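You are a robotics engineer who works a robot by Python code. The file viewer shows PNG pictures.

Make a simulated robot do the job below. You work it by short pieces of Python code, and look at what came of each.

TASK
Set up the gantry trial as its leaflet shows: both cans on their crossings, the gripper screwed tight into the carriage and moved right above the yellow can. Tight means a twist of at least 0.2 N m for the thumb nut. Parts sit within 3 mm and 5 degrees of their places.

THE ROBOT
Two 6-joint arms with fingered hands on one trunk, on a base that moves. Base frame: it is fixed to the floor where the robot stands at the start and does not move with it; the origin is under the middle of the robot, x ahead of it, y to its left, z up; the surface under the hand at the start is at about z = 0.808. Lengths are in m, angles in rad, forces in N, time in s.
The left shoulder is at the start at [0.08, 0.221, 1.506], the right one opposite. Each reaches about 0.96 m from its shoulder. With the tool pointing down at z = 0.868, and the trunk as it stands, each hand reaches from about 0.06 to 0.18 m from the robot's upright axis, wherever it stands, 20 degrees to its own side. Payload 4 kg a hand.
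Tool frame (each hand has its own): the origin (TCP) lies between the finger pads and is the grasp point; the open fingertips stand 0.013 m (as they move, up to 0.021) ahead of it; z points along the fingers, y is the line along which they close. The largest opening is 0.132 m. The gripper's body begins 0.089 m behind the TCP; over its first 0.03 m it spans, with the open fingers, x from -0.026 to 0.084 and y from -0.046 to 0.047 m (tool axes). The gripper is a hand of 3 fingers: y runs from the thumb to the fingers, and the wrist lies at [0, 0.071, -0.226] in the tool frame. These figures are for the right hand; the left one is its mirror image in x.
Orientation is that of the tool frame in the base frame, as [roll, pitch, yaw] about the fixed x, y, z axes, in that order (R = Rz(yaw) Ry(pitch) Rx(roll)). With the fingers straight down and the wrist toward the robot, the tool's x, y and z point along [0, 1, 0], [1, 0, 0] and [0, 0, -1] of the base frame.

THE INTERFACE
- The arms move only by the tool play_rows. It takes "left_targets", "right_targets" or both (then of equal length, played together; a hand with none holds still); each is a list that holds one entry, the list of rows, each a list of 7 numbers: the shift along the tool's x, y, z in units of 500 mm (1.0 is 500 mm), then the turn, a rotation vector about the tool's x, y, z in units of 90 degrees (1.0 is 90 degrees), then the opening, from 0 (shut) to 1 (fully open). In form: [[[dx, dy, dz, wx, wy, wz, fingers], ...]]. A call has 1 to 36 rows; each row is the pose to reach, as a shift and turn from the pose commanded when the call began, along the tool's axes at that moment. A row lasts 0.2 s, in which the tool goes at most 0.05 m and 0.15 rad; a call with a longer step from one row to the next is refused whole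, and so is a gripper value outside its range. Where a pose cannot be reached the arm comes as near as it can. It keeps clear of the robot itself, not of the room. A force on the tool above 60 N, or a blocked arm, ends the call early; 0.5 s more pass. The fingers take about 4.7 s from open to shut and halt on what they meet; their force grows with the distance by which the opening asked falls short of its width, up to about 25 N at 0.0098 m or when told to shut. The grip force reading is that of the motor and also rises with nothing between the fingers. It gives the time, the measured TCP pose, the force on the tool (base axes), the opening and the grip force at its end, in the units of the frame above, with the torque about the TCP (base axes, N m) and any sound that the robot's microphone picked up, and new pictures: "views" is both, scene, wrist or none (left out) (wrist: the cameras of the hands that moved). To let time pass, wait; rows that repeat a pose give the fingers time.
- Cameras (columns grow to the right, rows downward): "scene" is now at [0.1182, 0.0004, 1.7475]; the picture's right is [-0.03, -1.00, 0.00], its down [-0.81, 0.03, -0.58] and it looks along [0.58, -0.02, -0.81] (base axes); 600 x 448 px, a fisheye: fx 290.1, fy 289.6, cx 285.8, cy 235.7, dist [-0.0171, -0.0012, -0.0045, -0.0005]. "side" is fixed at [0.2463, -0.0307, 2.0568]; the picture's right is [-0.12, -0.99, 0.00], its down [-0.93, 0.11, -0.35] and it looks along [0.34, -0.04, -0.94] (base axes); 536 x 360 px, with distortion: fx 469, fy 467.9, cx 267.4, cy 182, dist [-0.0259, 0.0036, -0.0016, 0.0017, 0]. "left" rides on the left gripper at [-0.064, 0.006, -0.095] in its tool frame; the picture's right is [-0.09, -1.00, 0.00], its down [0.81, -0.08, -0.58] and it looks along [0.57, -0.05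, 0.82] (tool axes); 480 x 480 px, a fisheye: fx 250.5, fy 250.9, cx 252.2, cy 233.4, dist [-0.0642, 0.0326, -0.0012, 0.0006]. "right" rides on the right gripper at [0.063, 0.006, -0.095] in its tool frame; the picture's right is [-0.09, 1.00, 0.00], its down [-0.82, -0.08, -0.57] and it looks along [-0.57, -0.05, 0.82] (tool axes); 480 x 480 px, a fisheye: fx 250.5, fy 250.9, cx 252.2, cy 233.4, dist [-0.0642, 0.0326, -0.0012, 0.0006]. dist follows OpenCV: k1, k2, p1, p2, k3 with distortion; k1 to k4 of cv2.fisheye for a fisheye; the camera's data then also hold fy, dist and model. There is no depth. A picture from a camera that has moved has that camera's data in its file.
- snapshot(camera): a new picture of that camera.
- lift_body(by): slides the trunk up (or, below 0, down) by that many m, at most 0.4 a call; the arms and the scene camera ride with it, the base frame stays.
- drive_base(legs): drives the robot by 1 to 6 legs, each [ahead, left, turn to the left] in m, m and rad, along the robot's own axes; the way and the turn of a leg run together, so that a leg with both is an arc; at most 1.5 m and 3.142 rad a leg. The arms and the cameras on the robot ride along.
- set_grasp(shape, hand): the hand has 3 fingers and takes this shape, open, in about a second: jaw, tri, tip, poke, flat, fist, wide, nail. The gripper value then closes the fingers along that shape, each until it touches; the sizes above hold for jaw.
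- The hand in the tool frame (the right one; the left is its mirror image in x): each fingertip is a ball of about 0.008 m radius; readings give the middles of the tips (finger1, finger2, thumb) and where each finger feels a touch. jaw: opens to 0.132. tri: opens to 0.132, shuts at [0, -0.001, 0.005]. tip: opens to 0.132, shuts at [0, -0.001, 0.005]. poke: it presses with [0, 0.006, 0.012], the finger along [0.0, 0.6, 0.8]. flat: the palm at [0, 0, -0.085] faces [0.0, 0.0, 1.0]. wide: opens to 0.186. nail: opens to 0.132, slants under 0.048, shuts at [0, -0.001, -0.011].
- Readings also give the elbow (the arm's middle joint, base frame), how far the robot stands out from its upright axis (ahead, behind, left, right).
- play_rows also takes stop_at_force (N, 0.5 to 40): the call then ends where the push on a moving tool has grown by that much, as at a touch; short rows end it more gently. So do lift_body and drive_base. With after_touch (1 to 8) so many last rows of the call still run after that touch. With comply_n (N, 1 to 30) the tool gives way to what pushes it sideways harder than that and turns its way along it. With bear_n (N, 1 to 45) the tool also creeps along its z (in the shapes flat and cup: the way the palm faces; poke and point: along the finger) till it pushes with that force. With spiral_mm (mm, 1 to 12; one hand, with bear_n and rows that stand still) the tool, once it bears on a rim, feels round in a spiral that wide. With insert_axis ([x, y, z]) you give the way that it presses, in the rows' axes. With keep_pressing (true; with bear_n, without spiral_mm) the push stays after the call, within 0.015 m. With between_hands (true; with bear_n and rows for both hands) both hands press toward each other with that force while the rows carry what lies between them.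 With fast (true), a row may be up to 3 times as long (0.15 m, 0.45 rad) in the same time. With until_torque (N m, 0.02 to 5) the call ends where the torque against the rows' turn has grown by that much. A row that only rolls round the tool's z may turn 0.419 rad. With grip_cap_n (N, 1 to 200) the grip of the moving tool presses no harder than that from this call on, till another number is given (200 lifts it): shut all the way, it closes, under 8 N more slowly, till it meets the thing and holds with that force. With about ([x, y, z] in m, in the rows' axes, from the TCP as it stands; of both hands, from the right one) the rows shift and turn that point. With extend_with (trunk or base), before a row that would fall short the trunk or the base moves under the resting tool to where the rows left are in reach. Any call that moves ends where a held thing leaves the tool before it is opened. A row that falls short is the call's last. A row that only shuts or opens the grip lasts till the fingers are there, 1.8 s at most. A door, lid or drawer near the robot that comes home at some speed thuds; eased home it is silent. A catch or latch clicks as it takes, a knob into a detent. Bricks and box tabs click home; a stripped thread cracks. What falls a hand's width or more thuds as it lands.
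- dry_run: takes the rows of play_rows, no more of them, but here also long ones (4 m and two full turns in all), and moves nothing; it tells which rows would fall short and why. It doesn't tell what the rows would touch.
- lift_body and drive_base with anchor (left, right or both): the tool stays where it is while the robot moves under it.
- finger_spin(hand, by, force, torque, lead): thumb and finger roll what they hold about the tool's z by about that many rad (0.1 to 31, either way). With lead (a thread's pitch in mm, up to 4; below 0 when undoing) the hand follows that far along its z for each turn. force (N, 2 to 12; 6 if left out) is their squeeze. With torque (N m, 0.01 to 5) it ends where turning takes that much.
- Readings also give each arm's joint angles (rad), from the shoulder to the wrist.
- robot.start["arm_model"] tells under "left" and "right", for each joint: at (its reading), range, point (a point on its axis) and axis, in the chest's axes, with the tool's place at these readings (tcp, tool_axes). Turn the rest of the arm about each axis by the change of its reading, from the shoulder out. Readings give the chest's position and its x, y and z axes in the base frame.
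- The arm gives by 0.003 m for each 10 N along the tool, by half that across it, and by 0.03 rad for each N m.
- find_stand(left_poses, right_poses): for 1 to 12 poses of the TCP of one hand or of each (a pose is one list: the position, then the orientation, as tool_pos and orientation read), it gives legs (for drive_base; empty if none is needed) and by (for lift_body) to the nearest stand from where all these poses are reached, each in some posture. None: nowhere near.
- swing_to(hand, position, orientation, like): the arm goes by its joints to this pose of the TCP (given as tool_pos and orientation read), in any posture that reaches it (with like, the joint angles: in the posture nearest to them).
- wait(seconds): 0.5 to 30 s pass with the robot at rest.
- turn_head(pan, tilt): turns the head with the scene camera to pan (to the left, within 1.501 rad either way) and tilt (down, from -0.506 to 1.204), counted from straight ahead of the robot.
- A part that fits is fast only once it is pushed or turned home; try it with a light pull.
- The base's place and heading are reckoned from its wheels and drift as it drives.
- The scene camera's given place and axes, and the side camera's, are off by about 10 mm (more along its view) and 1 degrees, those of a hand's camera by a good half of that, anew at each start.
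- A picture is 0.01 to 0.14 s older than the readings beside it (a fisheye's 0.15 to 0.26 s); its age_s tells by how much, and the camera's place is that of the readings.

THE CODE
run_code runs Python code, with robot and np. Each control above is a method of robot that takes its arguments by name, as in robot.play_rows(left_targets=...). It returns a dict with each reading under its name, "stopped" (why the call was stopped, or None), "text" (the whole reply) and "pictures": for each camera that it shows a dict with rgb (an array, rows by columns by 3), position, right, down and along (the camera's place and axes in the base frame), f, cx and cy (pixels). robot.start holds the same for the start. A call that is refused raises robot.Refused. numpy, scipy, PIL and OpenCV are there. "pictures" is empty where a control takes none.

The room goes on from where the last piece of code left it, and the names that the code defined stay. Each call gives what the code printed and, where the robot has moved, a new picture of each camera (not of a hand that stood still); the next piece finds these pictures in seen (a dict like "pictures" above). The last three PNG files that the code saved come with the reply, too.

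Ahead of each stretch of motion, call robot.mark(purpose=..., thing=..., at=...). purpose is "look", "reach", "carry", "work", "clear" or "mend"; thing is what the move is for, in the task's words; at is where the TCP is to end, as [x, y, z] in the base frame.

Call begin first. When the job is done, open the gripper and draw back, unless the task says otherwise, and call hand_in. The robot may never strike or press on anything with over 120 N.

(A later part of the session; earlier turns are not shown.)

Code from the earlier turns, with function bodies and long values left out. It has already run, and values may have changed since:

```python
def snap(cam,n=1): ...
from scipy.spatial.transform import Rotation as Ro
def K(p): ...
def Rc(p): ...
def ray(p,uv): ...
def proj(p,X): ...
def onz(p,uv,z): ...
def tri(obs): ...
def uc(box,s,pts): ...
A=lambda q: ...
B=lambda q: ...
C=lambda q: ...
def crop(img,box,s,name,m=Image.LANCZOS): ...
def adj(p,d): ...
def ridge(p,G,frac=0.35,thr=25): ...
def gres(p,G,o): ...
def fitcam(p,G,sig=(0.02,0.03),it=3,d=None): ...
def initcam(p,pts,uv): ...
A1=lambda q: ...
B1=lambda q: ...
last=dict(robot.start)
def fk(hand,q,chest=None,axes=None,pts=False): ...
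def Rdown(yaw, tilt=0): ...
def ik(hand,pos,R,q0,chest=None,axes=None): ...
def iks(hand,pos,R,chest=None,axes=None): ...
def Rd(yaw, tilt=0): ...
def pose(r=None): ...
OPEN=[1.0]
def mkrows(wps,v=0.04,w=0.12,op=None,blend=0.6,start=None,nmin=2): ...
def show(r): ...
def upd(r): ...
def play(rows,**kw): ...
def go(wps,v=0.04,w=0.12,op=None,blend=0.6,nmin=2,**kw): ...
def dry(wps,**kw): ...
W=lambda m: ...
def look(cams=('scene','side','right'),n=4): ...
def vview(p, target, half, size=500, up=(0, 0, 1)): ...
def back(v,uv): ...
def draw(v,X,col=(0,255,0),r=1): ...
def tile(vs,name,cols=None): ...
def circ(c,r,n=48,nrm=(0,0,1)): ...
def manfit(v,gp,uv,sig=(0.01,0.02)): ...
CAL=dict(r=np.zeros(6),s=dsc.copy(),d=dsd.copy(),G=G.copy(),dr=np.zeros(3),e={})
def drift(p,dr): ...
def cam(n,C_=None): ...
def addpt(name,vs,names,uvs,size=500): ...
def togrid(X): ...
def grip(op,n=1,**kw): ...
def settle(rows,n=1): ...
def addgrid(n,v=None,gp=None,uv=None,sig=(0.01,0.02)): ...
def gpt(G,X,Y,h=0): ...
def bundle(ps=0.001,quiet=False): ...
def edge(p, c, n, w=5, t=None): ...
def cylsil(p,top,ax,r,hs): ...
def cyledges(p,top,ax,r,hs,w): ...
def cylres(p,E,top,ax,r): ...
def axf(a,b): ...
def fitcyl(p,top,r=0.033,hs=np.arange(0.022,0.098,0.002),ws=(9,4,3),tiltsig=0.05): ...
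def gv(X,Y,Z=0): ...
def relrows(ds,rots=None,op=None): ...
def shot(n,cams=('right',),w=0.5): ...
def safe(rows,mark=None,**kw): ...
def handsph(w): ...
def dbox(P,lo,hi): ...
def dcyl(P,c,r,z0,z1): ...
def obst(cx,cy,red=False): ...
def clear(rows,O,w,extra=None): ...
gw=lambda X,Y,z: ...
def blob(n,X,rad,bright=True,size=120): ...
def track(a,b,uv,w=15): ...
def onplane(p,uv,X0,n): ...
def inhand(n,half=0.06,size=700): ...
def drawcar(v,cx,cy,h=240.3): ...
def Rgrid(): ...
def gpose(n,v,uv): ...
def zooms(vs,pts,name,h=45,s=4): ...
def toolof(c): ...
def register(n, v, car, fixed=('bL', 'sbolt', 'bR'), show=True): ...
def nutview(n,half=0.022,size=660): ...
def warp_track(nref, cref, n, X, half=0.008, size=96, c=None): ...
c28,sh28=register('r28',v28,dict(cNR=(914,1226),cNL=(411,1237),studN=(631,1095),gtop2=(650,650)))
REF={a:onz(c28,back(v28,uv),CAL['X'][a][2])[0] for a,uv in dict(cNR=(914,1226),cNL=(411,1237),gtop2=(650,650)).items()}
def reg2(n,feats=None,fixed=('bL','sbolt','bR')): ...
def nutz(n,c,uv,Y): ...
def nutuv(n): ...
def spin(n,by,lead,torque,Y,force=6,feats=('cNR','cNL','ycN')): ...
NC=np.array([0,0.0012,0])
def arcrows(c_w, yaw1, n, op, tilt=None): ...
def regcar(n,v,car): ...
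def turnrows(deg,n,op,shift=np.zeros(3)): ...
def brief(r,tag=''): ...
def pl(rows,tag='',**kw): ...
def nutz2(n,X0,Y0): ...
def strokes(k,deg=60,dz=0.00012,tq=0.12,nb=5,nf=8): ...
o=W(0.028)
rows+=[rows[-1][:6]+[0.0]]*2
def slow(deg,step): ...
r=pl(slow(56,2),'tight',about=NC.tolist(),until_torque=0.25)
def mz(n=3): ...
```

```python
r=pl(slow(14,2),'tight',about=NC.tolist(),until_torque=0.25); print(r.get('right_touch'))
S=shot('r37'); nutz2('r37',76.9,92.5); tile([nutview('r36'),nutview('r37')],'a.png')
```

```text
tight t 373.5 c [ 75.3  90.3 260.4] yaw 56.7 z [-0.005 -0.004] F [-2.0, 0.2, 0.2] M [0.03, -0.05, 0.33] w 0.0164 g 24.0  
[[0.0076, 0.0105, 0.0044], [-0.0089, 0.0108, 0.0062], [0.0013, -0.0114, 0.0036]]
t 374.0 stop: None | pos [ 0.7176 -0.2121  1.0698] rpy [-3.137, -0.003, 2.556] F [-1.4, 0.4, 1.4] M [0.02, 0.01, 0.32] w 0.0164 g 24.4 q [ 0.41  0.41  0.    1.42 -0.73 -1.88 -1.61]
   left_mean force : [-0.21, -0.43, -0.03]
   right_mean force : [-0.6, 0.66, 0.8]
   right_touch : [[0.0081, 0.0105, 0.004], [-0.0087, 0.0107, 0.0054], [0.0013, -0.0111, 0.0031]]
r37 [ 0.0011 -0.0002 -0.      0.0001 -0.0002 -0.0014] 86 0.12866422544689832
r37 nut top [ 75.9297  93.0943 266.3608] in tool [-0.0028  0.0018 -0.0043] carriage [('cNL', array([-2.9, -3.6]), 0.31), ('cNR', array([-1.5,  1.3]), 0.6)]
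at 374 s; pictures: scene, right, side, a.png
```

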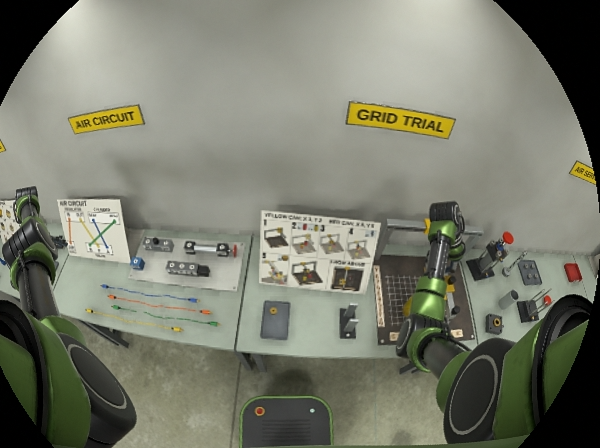

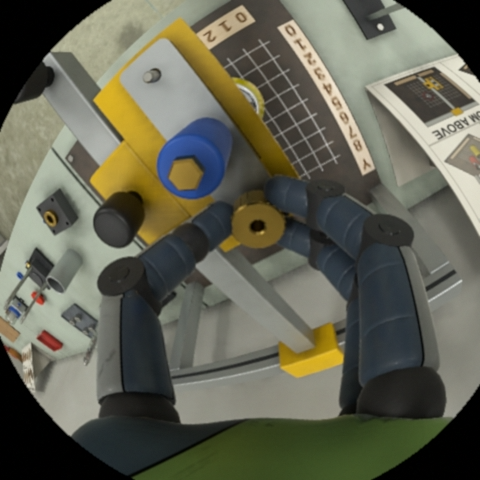

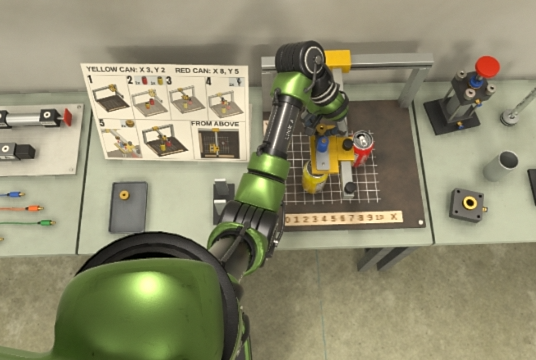

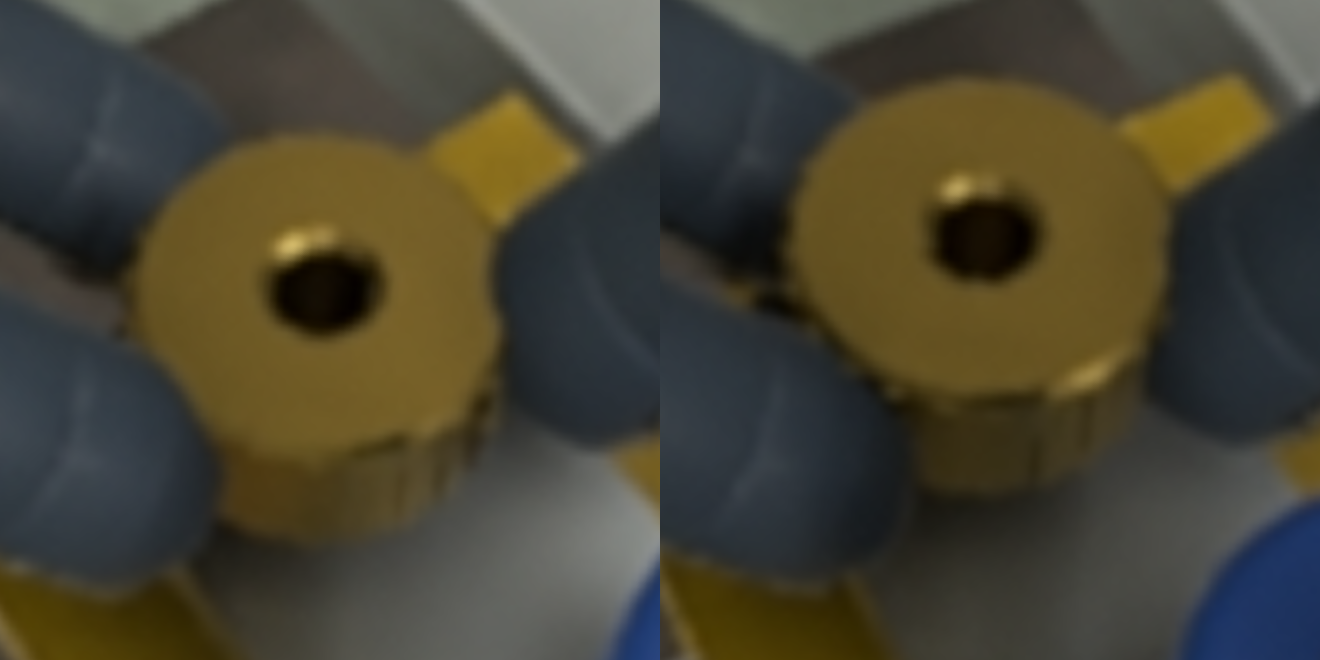

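```python
nF=CAL['X']['nutF']; Rn=Rd(100)@Ro.from_rotvec([-0.006,0,0]).as_matrix(); DZ=0.08
ch=np.array(last['chest position'])-[0,0,DZ]
print(ik('right',np.r_[nF[:2],0.82],Rn,[-0.7,0.4,0,0.9,-0.55,-1.7,-0.9],ch))
for yaw in(62,66,70,125,130): print(yaw,ik('right',gw(78,8,1.076),Rd(yaw),last['right_joint angles'],ch))
p,R=pose(); robot.mark(purpose='clear',thing='thumb nut',at=(p+[0,0,0.05]).tolist())
r=pl([[0,0,0,0,0,0,W(0.034)]],'open',grip_cap_n=9)
p,R=pose(); pre=nF+[0,0,0.032+DZ]-0.0014*Rn[:,1]
rows=mkrows([(p+[0,0,0.05],Rd(62),0.02),((0.715,-0.08,1.13),Rd(82)),((0.705,0.17,1.04),Rd(98)),(pre,Rn,0.03)],v=0.04)
r=safe(rows,('reach','thumb nut',nF))
r=upd(robot.lift_body(by=-DZ))
S=shot('r38',('right','scene','side')); c=cam('r38')
v38=vview(c,nF,0.075,1200); draw(v38,circ(nF,0.0127)); tile([v38],'a.png')
```

```text
(array([-0.6776,  0.5306,  0.    ,  0.7112, -0.5944, -1.6134, -0.9808]), np.float64(2.7427643806371924e-14))
62 (array([ 0.4647,  0.2629,  0.    ,  1.8867, -0.7926, -2.0071, -1.955 ]), np.float64(0.003897147508194256))
66 (array([ 0.4629,  0.2566,  0.    ,  1.9031, -0.7779, -1.9836, -2.0067]), np.float64(5.629583665683159e-14))
70 (array([ 0.4638,  0.2449,  0.    ,  1.9197, -0.7574, -1.9465, -2.0562]), np.float64(5.753502078307832e-13))
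125 (array([ 0.5605,  0.1207,  0.    ,  2.0876, -0.2526, -1.5509, -2.8256]), np.float64(7.829266265309953e-11))
130 (array([ 0.5758,  0.1157,  0.    ,  2.094 , -0.1891, -1.5343, -2.9063]), np.float64(1.1140191368488448e-11))
open t 375.2 c [ 76.2  90.5 260.7] yaw 55.9 z [-0.004 -0.006] F [-0.6, -0.8, 0.0] M [0.01, 0.0, 0.0] w 0.0354 g 0.0  
t 380.0 stop: None | pos [0.7046 0.32   0.9389] rpy [3.132, 0.007, -2.972] F [-0.4, 1.0, -0.6] M [-0.01, 0.0, 0.03] w 0.0354 g 0.1 q [-0.67  0.45  0.    0.97 -0.6  -1.75 -1.08]
   right joints allow a turn about the tool's z of : [4.189, -1.745]
t 381.7 stop: None | pos [0.705  0.3186 0.8601] rpy [3.132, 0.005, -2.972] F [0.5, -0.5, 0.2] M [-0.02, 0.02, 0.01] w 0.0354 g 0.1 q [-0.67  0.45  0.    0.98 -0.61 -1.76 -1.08]
t 382.2 stop: None | pos [0.7052 0.3188 0.8598] rpy [3.132, 0.005, -2.972] F [0.2, -0.7, -0.3] M [0.01, 0.0, 0.01] w 0.0354 g 0.0 q [-0.67  0.45  0.    0.97 -0.61 -1.76 -1.08]
   left_mean force : [-0.27, 0.21, 0.05]
   right_mean force : [0.28, 0.12, 0.07]
at 382 s; pictures: scene, right, left, side, a.png
```

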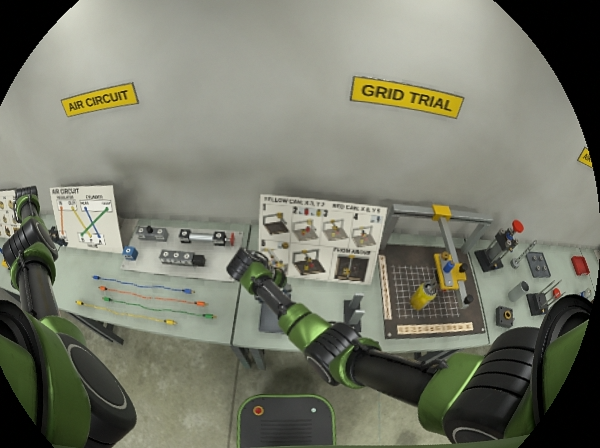

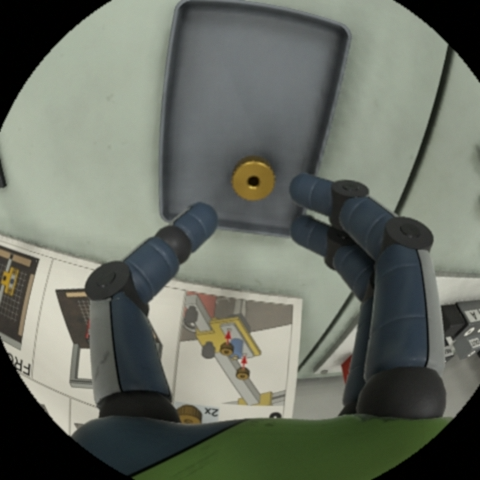

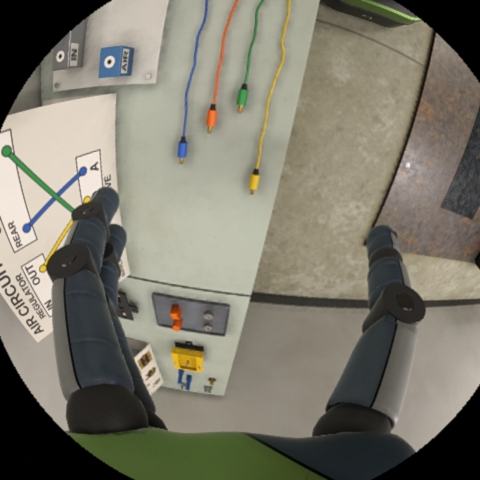

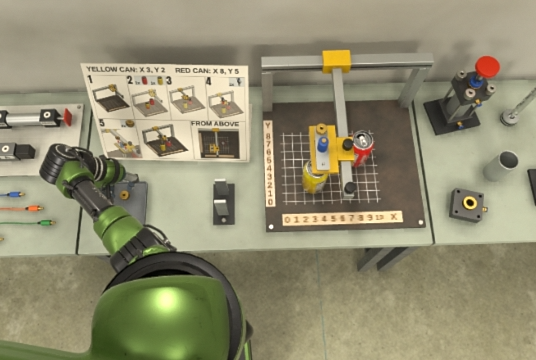

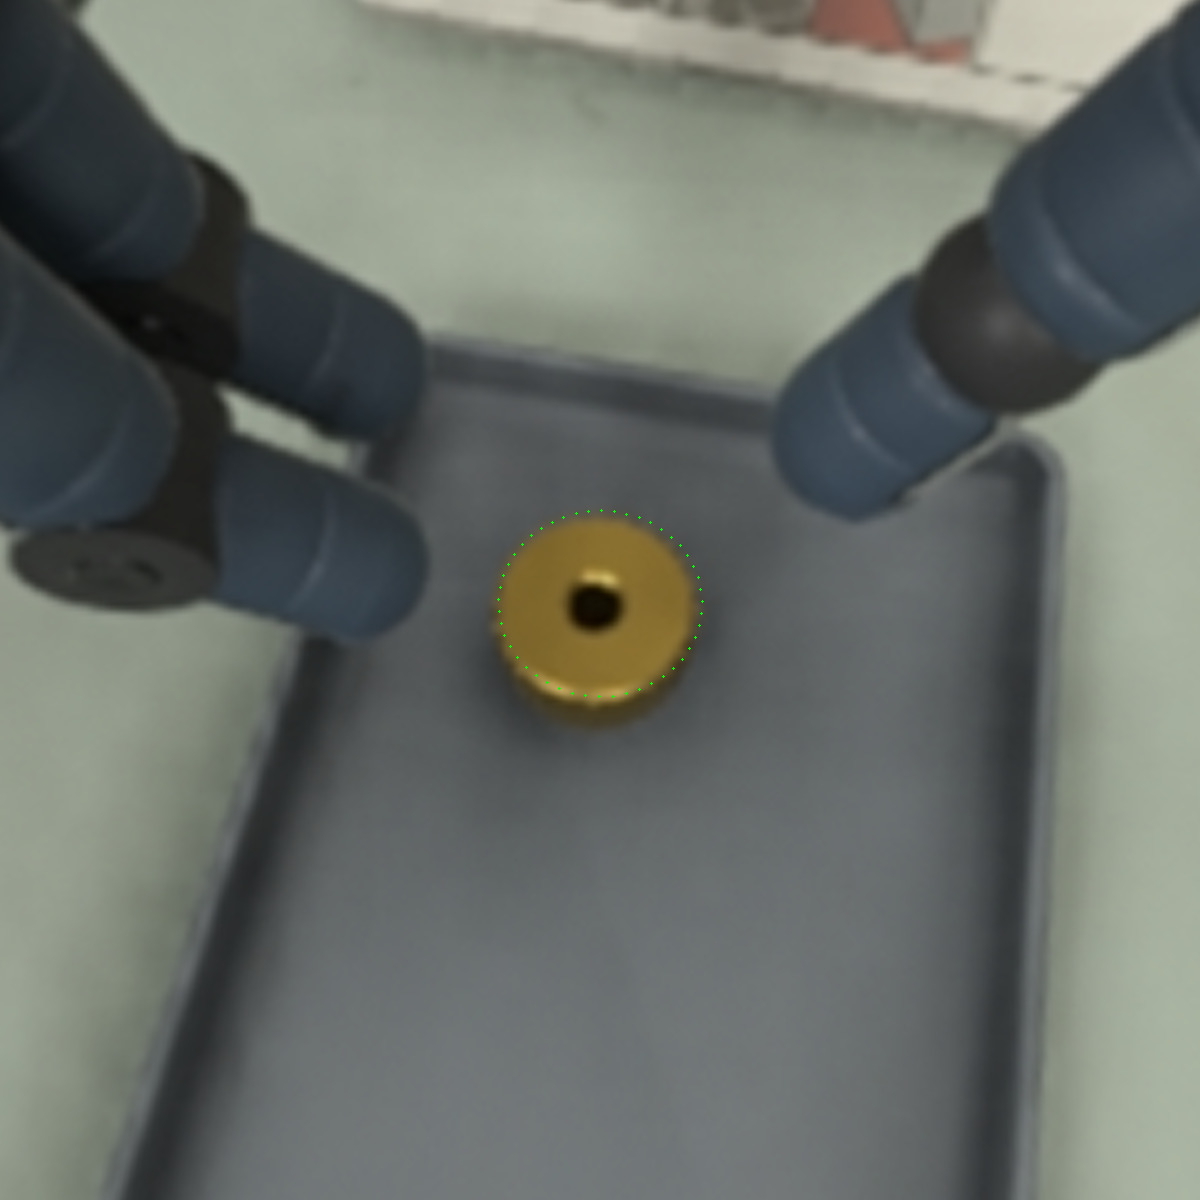

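```python
pc,Rcc=toolof(c); X=onz(c,back(v38,(596,601)),0.8228)[0]; print(X,pc)
d=X-0.0014*Rn[:,1]-pc; d[2]=0.8215-pc[2]; print(d)
r=safe(relrows([np.r_[d[:2]*min(1,s*2.5),d[2]*s] for s in(0.12,0.35,0.6,0.82,0.95,1)]),stop_at_force=3)
r=grip(0,1,grip_cap_n=9)
S=shot('r39'); tile([nutview('r26'),nutview('r39')],'a.png')
```

```text
[0.7028 0.3204 0.8228] [0.7043 0.3199 0.8595]
[-0.0013 -0.0009 -0.038 ]
t 384.2 stop: None | pos [0.7042 0.3186 0.822 ] rpy [3.132, 0.005, -2.972] F [-0.1, -0.6, -0.3] M [0.02, 0.01, 0.0] w 0.0354 g 0.0 q [-0.67  0.5   0.    0.78 -0.6  -1.64 -1.  ]
   right joints allow a turn about the tool's z of : [0.698, -1.745]
t 386.6 stop: None | pos [0.7042 0.3187 0.8224] rpy [3.132, 0.005, -2.972] F [-0.2, 0.9, 0.6] M [-0.03, 0.01, 0.0] w 0.0187 g 9.0 q [-0.67  0.5   0.    0.78 -0.6  -1.64 -1.  ]
   left_mean force : [-0.06, 0.03, 0.02]
   right_mean force : [-0.14, 0.03, 0.11]
   right_touch : [[0.0082, 0.0124, 0.0049], [-0.007, 0.0117, 0.0047], [0.001, -0.0103, 0.0033]]
   right joints allow a turn about the tool's z of : [0.698, -1.745]
t 387.2 stop: None | pos [0.7042 0.3186 0.8225] rpy [3.132, 0.005, -2.972] F [-0.5, 0.1, 0.6] M [0.05, -0.03, -0.01] w 0.0187 g 8.8 q [-0.67  0.5   0.    0.78 -0.6  -1.64 -1.  ]
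   left_mean force : [-0.52, -0.08, 0.18]
   right_mean force : [-0.19, 0.19, 0.25]
   right_touch : [[0.008, 0.0127, 0.0051], [-0.0077, 0.011, 0.0057], [0.0016, -0.0105, 0.0027]]
at 387 s; pictures: scene, right, side, a.png
```

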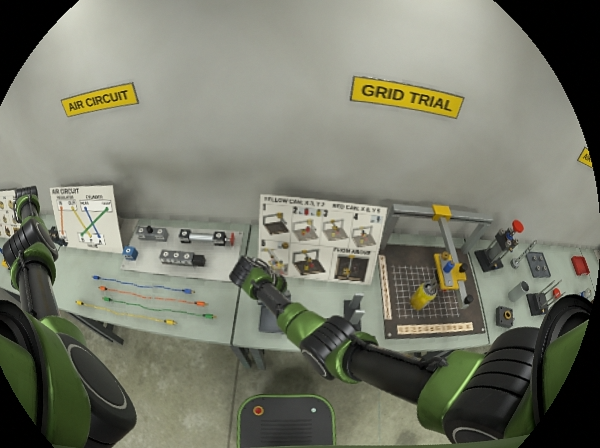

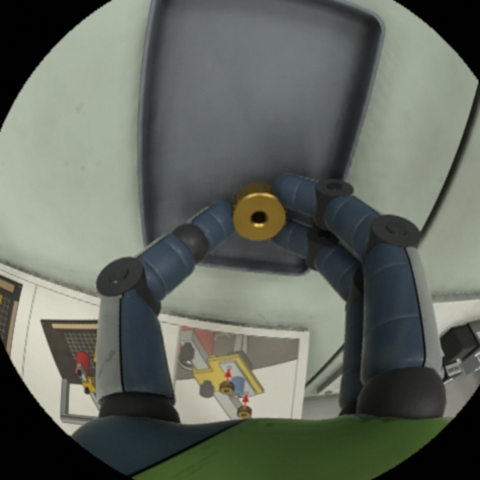

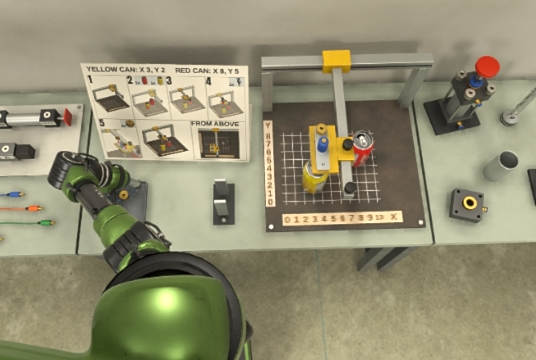

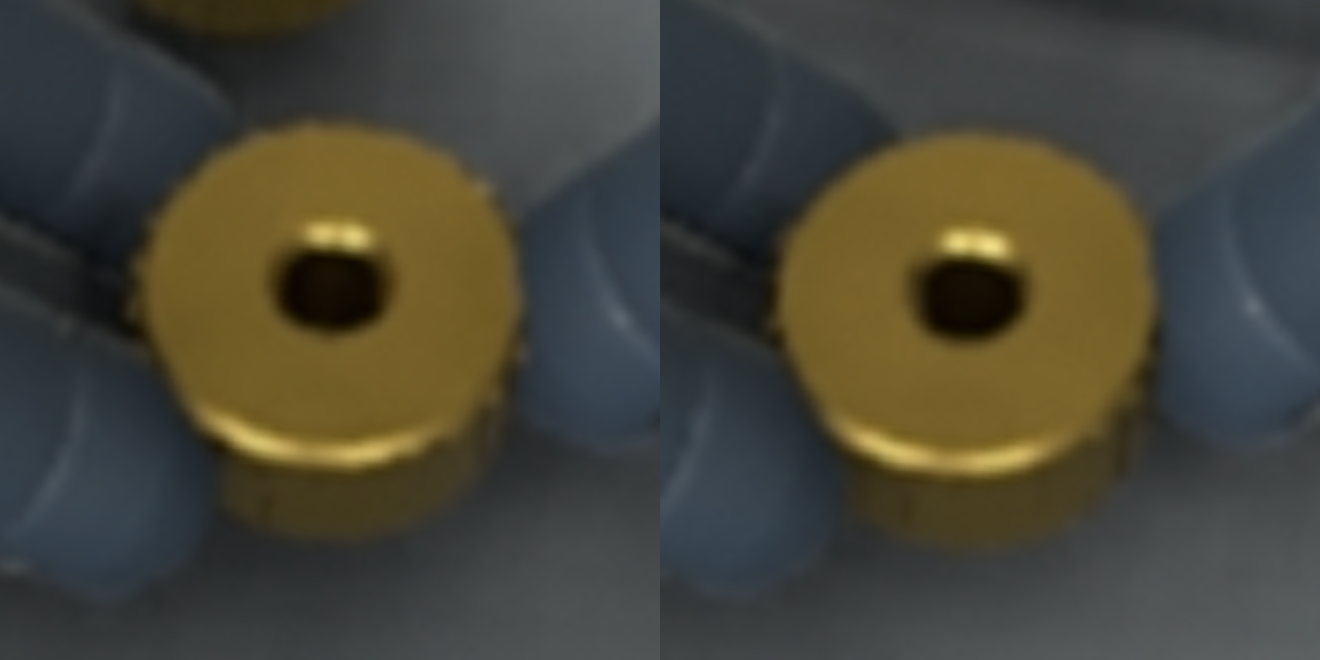

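```python
p,R=pose(); Rz=lambda a:Ro.from_euler('z',a,degrees=True).as_matrix(); Rs=Rz(24)@R
pt=gw(76.8,8,1.108)-0.002*Rs[:,1]
rows=mkrows([(p+[0,0,0.035],R,0.015),((0.675,0.20,1.0),Rz(10)@R),((0.65,0.0,1.115),Rz(20)@R),(pt+[-0.003,0.03,0.025],Rs),(pt,Rs,0.02)],v=0.04)
r=safe(rows,('carry','thumb nut',np.r_[pt[:2],1.077]))
S=shot('r40'); addgrid('r40',sig=(0.002,0.005)); c=cam('r40')
v40=vview(c,gw(80,40,1.06),0.08,1300,up=gv(0,1000)); draw(v40,[CAL['X'][a] for a in('cNR','cFR','cNL','studN','gtop2')],(255,0,0)); tile([v40],'a.png'); tile([nutview('r39'),nutview('r40')],'b.png')
```

```text
t 392.7 stop: None | pos [ 0.6381 -0.2076  1.1062] rpy [3.133, 0.005, -2.55] F [0.0, 0.5, -0.9] M [0.03, 0.01, 0.05] w 0.0185 g 9.3 q [ 0.57  0.18  0.    2.13 -0.25 -1.65 -2.84]
   right_touch : [[0.0086, 0.0118, 0.0035], [-0.0068, 0.0101, 0.0051], [0.0013, -0.0096, 0.0039]]
   right joints allow a turn about the tool's z of : [0.873, -0.175]
t 393.2 stop: None | pos [ 0.6381 -0.2075  1.1061] rpy [3.133, 0.005, -2.55] F [0.2, -0.3, 1.2] M [-0.02, 0.01, 0.01] w 0.0185 g 9.3 q [ 0.57  0.18  0.    2.13 -0.25 -1.65 -2.84]
   left_mean force : [-0.29, -0.25, 0.16]
   right_mean force : [-0.36, -0.14, -0.47]
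   right_touch : [[0.0072, 0.0121, 0.0039], [-0.0068, 0.0099, 0.0052], [0.001, -0.0094, 0.0042]]
r40 [ 0.0003  0.0001 -0.0014 -0.0002  0.0002 -0.0011] 88 0.11989047219267279
at 393 s; pictures: scene, right, side, a.png, b.png
```

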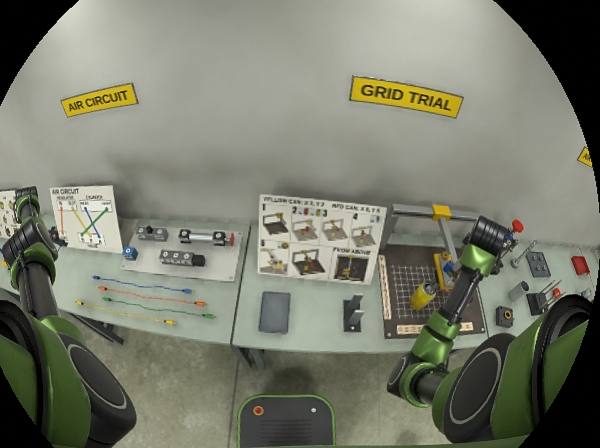

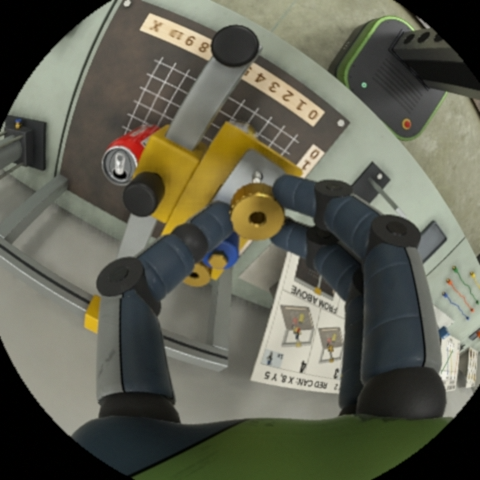

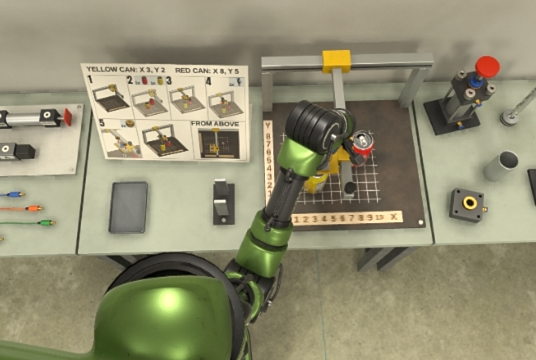

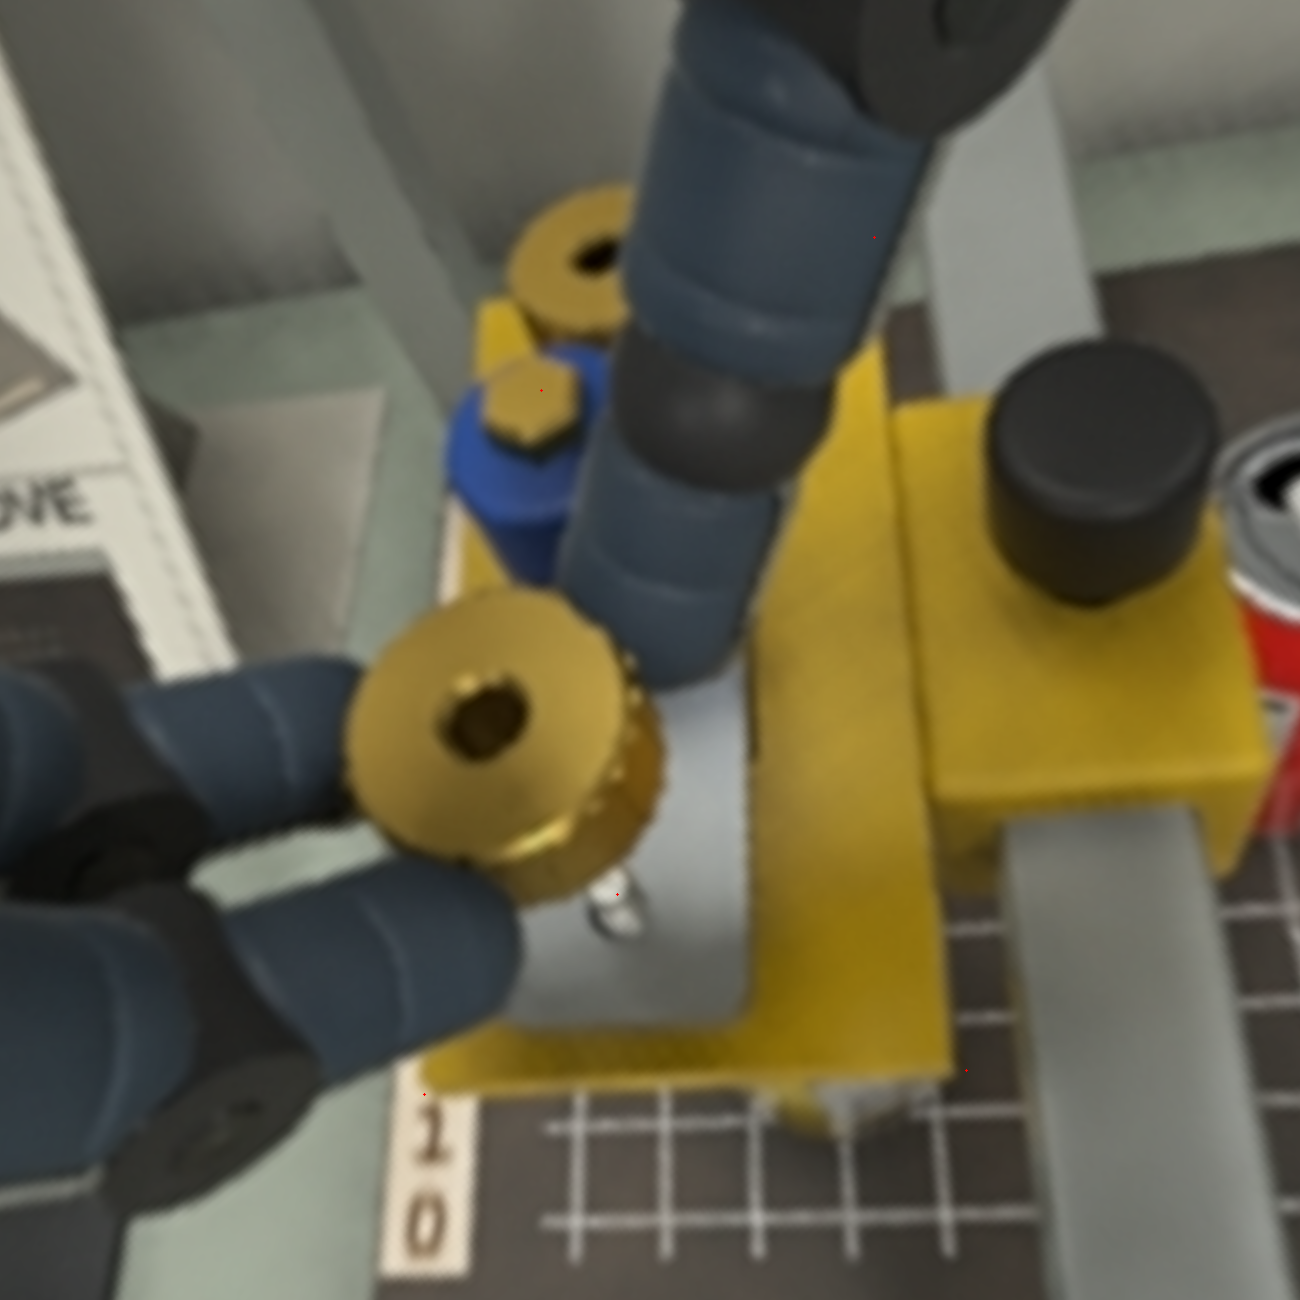

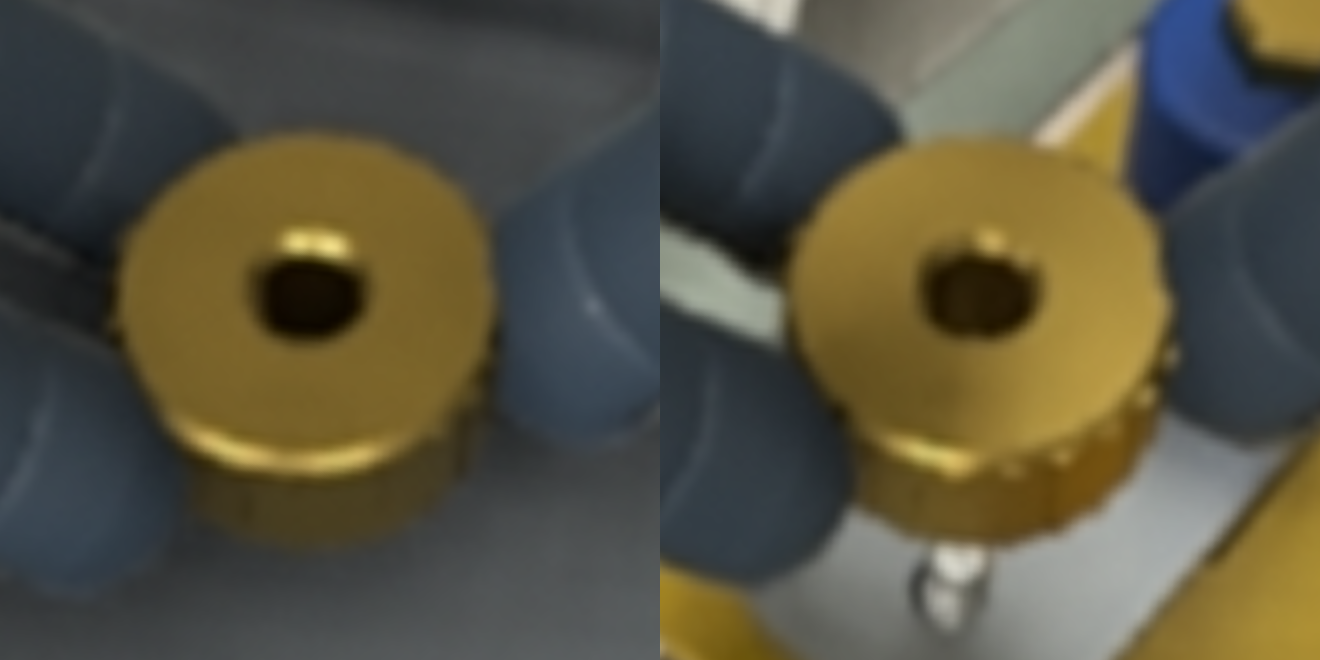

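```python
c,sh=register('r40',v40,dict(cNR=(953,1070),studN=(606,888),gtop2=(530,400)),fixed=('bL','bR'))
pc,Rcc=toolof(c); print('tool',togrid(pc),Rcc[:,2],'shift',sh)
st=onz(c,back(v40,(606,888)),CAL['X']['studN'][2])[0]; print('stud',togrid(st))
for a,uv in(('cNR',(953,1070)),('gtop2',(530,400))): print(a,togrid(onz(c,back(v40,uv),CAL['X'][a][2])[0]))
print('far nut',togrid(onz(c,back(v40,(600,253)),CAL['G'][2]+0.2664)[0]))
u=back(nutview('r40'),(320,284))
for z in(-0.003,-0.002,-0.001,0): X=onplane(c,u,pc+Rcc@[0,0,z],Rcc[:,2]); print(z,Rcc.T@(X-pc),togrid(X))
```

```text
reg [ 0.05  0.28 -1.41  0.17  0.76 -0.89 -1.2  -0.13] [ 0.  -0.2 -0.2  0.   0.1  0.6  1.4 -2.7 -1.6  0.7]
tool [ 78.593    9.7506 298.0942] [-0.0006  0.0091 -1.    ] shift [-1.2049 -0.1303]
stud [ 75.7071   8.6356 254.1448]
cNR [111.3295 -10.1885 240.9606]
gtop2 [ 75.8878  50.429  288.551 ]
far nut [ 76.706   92.2483 266.4   ]
-0.003 [ 0.0008  0.0019 -0.003 ] [ 77.6646   7.9425 301.1052]
-0.002 [ 0.0002  0.0019 -0.002 ] [ 77.2813   8.4508 300.1079]
-0.001 [-0.0004  0.0018 -0.001 ] [ 76.8981   8.9592 299.1106]
0 [-0.0011  0.0018  0.    ] [ 76.5148   9.4675 298.1133]
at 393 s; pictures: none, as the robot has not moved
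```

```python
d=gv(-1.1,-0.4); w=np.cross(Rcc[:,2],[0,0.004,-1])
zs=[3,8,13,18,21.5,23.5,25,26,27,28,28.8,29.5,30.1,30.7,31.3,31.9,32.5,33.1]
r=play(relrows([d*min(1,(i+1)/3)+[0,0,-z/1000] for i,z in enumerate(zs)],[w*min(1,(i+1)/3) for i in range(len(zs))]),stop_at_force=2.5)
S=shot('r41'); nutz2('r41',75.9,8.2); c=addgrid('r41',sig=(0.002,0.004)); print(togrid(toolof(c)[0])); tile([nutview('r40'),nutview('r41')],'b.png')
v41=vview(c,gw(80,50,1.06),0.08,1100,up=gv(0,1000)); tile([v41],'a.png')
```

```text
t 396.6 stop: stopped in row 15 (right hand): the force on the tool changed by as much as was asked; the commanded pose now lies on the row's line, as far along as the tool got | pos [ 0.6386 -0.2058  1.077 ] rpy [3.133, 0.003, -2.55] F [-0.2, -0.2, -1.3] M [0.0, 0.03, -0.01] w 0.0184 g 9.0 q [ 0.57  0.13  0.    2.09 -0.25 -1.57 -2.81]
   right_touch : [[0.0074, 0.0126, 0.0045], [-0.0068, 0.0101, 0.0052], [0.0009, -0.0101, 0.0037]]
   right joints allow a turn about the tool's z of : [1.047, -0.175]
   stopped in row 15 (right hand) : the force on the tool changed by as much as was asked; the commanded pose now lies on the row's line, as far along as the tool got
t 397.1 stop: None | pos [ 0.6386 -0.2058  1.0771] rpy [3.133, 0.005, -2.55] F [-0.5, 0.8, -2.4] M [-0.02, -0.01, 0.03] w 0.0184 g 8.9 q [ 0.57  0.13  0.    2.09 -0.25 -1.57 -2.81]
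   left_mean force : [0.0, 0.23, -0.17]
   right_mean force : [-0.42, -0.03, -2.18]
   right_touch : [[0.0077, 0.0111, 0.004], [-0.0071, 0.0099, 0.0047], [0.0011, -0.0097, 0.0044]]
r41 [ 0.0005  0.0001 -0.0005 -0.0013  0.0001  0.0011] 71 0.12904181206030055
r41 nut top [ 76.2033   8.4318 270.6807] in tool [ 0.0003  0.0021 -0.0024] carriage [('cNL', array([0.1, 2.7]), 0.29), ('cNR', array([-1.3, -0.7]), 0.86)]
r41 [ 0.0005  0.0001 -0.0005 -0.0013  0.0001  0.0011] 71 0.12904181206030055
[ 77.5997   9.9357 268.2654]
at 397 s; pictures: scene, right, side, b.png, a.png
```

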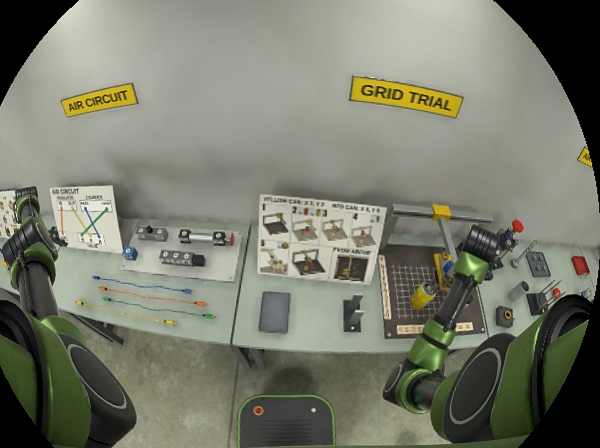

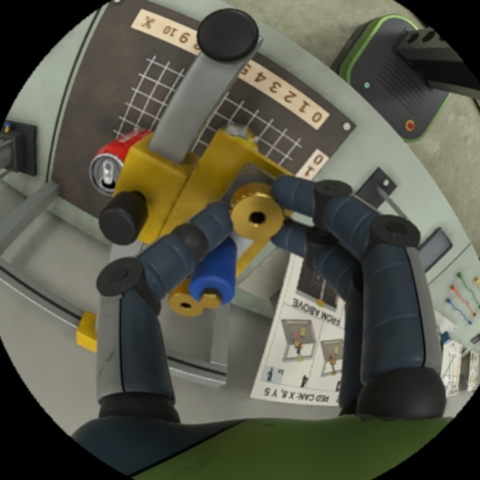

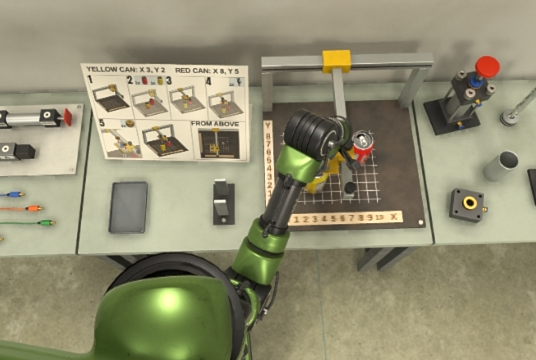

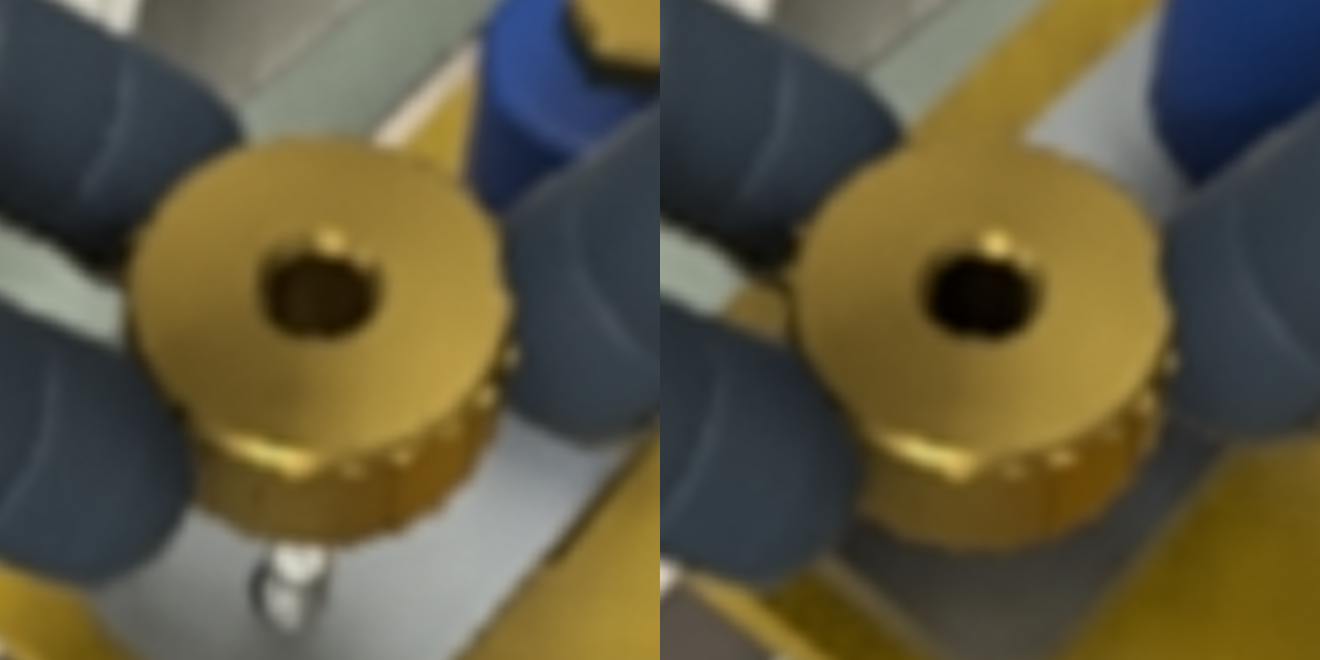

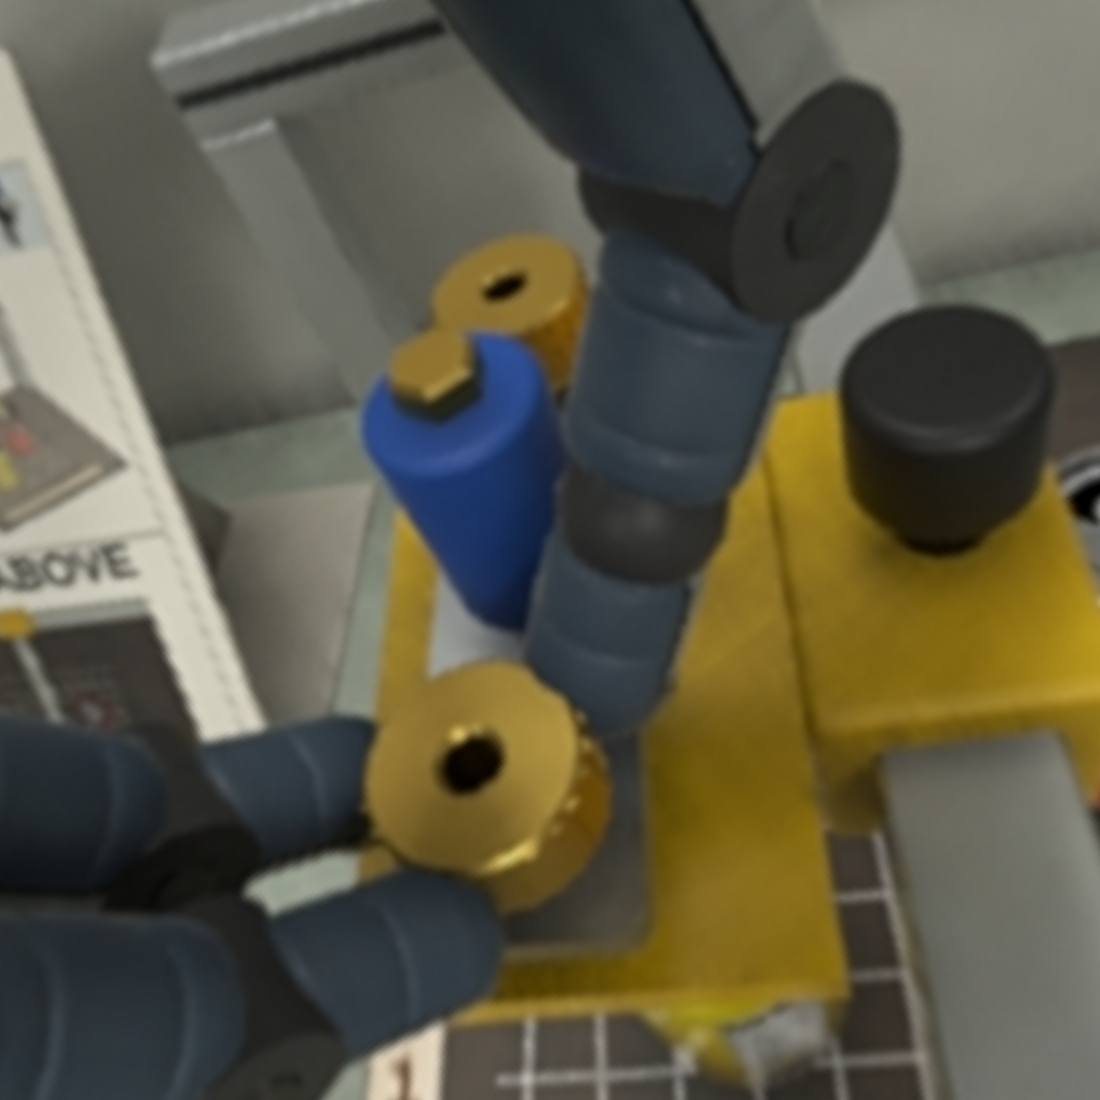

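```python
robot.mark(purpose='work',thing='thumb nut',at=(pose()[0]-[0,0,0.005]).tolist())
NC=np.array([0,0.0018,0])
rows=turnrows(57,8,0.0,np.array([0,0,-0.001])); t=robot.dry_run(right_targets=[rows])['text']; print(t)
assert t.startswith('every')
r=pl(rows,'turn',about=NC.tolist(),until_torque=0.12)
if not r['stopped'] and np.linalg.norm(r['right_ft_force'])<5: r=strokes(6,deg=57,dz=0.00016)
S=shot('r42'); nutz2('r42',75.9,8.2); tile([nutview('r41'),nutview('r42')],'b.png')
```

```text
every row is in reach
right fingertips at the last pose, as now bent (base frame): [[0.633, -0.186, 1.072], [0.654, -0.198, 1.071], [0.631, -0.222, 1.073]]
turn t 399.2 c [ 76.9   8.4 265.9] yaw 66.8 z [-0.003  0.001] F [1.7, -1.2, 0.7] M [0.05, 0.02, -0.01] w 0.0183 g 8.8  
turn0 t 404.9 c [ 76.7   7.5 266.3] yaw 66.7 z [-0.001  0.001] F [1.0, -0.8, 0.8] M [0.02, -0.01, 0.02] w 0.0165 g 8.7  
turn1 t 410.6 c [ 76.2   8.9 266.3] yaw 66.8 z [-0.002  0.001] F [-1.0, -0.1, 0.3] M [0.03, 0.0, 0.08] w 0.0169 g 8.8  
turn2 t 416.6 c [ 76.7   7.1 265.4] yaw 66.8 z [0.    0.004] F [-1.6, -3.4, -1.2] M [0.01, 0.04, 0.06] w 0.0178 g 9.2  
turn3 t 422.3 c [ 77.4   8.5 266.1] yaw 66.5 z [-0.003  0.002] F [-0.3, -2.0, 0.3] M [-0.01, 0.0, 0.04] w 0.0187 g 8.9  
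turn4 t 428.0 c [ 77.6   8.7 265.8] yaw 66.8 z [-0.004  0.004] F [0.3, 0.1, 0.6] M [0.02, 0.0, 0.04] w 0.0175 g 8.8  
turn5 t 433.7 c [ 75.3   7.  266. ] yaw 66.8 z [-0.001  0.007] F [-0.5, -0.3, 0.1] M [0.01, -0.02, 0.01] w 0.0156 g 8.2  
t 434.2 stop: None | pos [ 0.6346 -0.2056  1.0753] rpy [3.135, -0.007, 2.736] F [-1.5, 0.9, -0.3] M [0.01, 0.01, 0.01] w 0.0156 g 9.0 q [ 0.48  0.26  0.    1.91 -0.76 -1.98 -2.03]
   left_mean force : [0.28, -0.09, 0.13]
   right_mean force : [-1.18, 0.02, 0.08]
   right_touch : [[0.008, 0.0107, 0.0061], [-0.007, 0.0113, 0.0057], [0.0017, -0.0107, 0.0038]]
r42 [ 0.0006 -0.0003  0.0004  0.0003  0.0006  0.0019] 93 0.1171422485823119
r42 nut top [ 76.3156   8.0468 270.3334] in tool [ 0.0003  0.0018 -0.0042] carriage [('cNL', array([ 0.1, -3.6]), 0.61), ('cNR', array([-1.1, -0.5]), 0.78)]
at 434 s; pictures: scene, right, side, b.png
```

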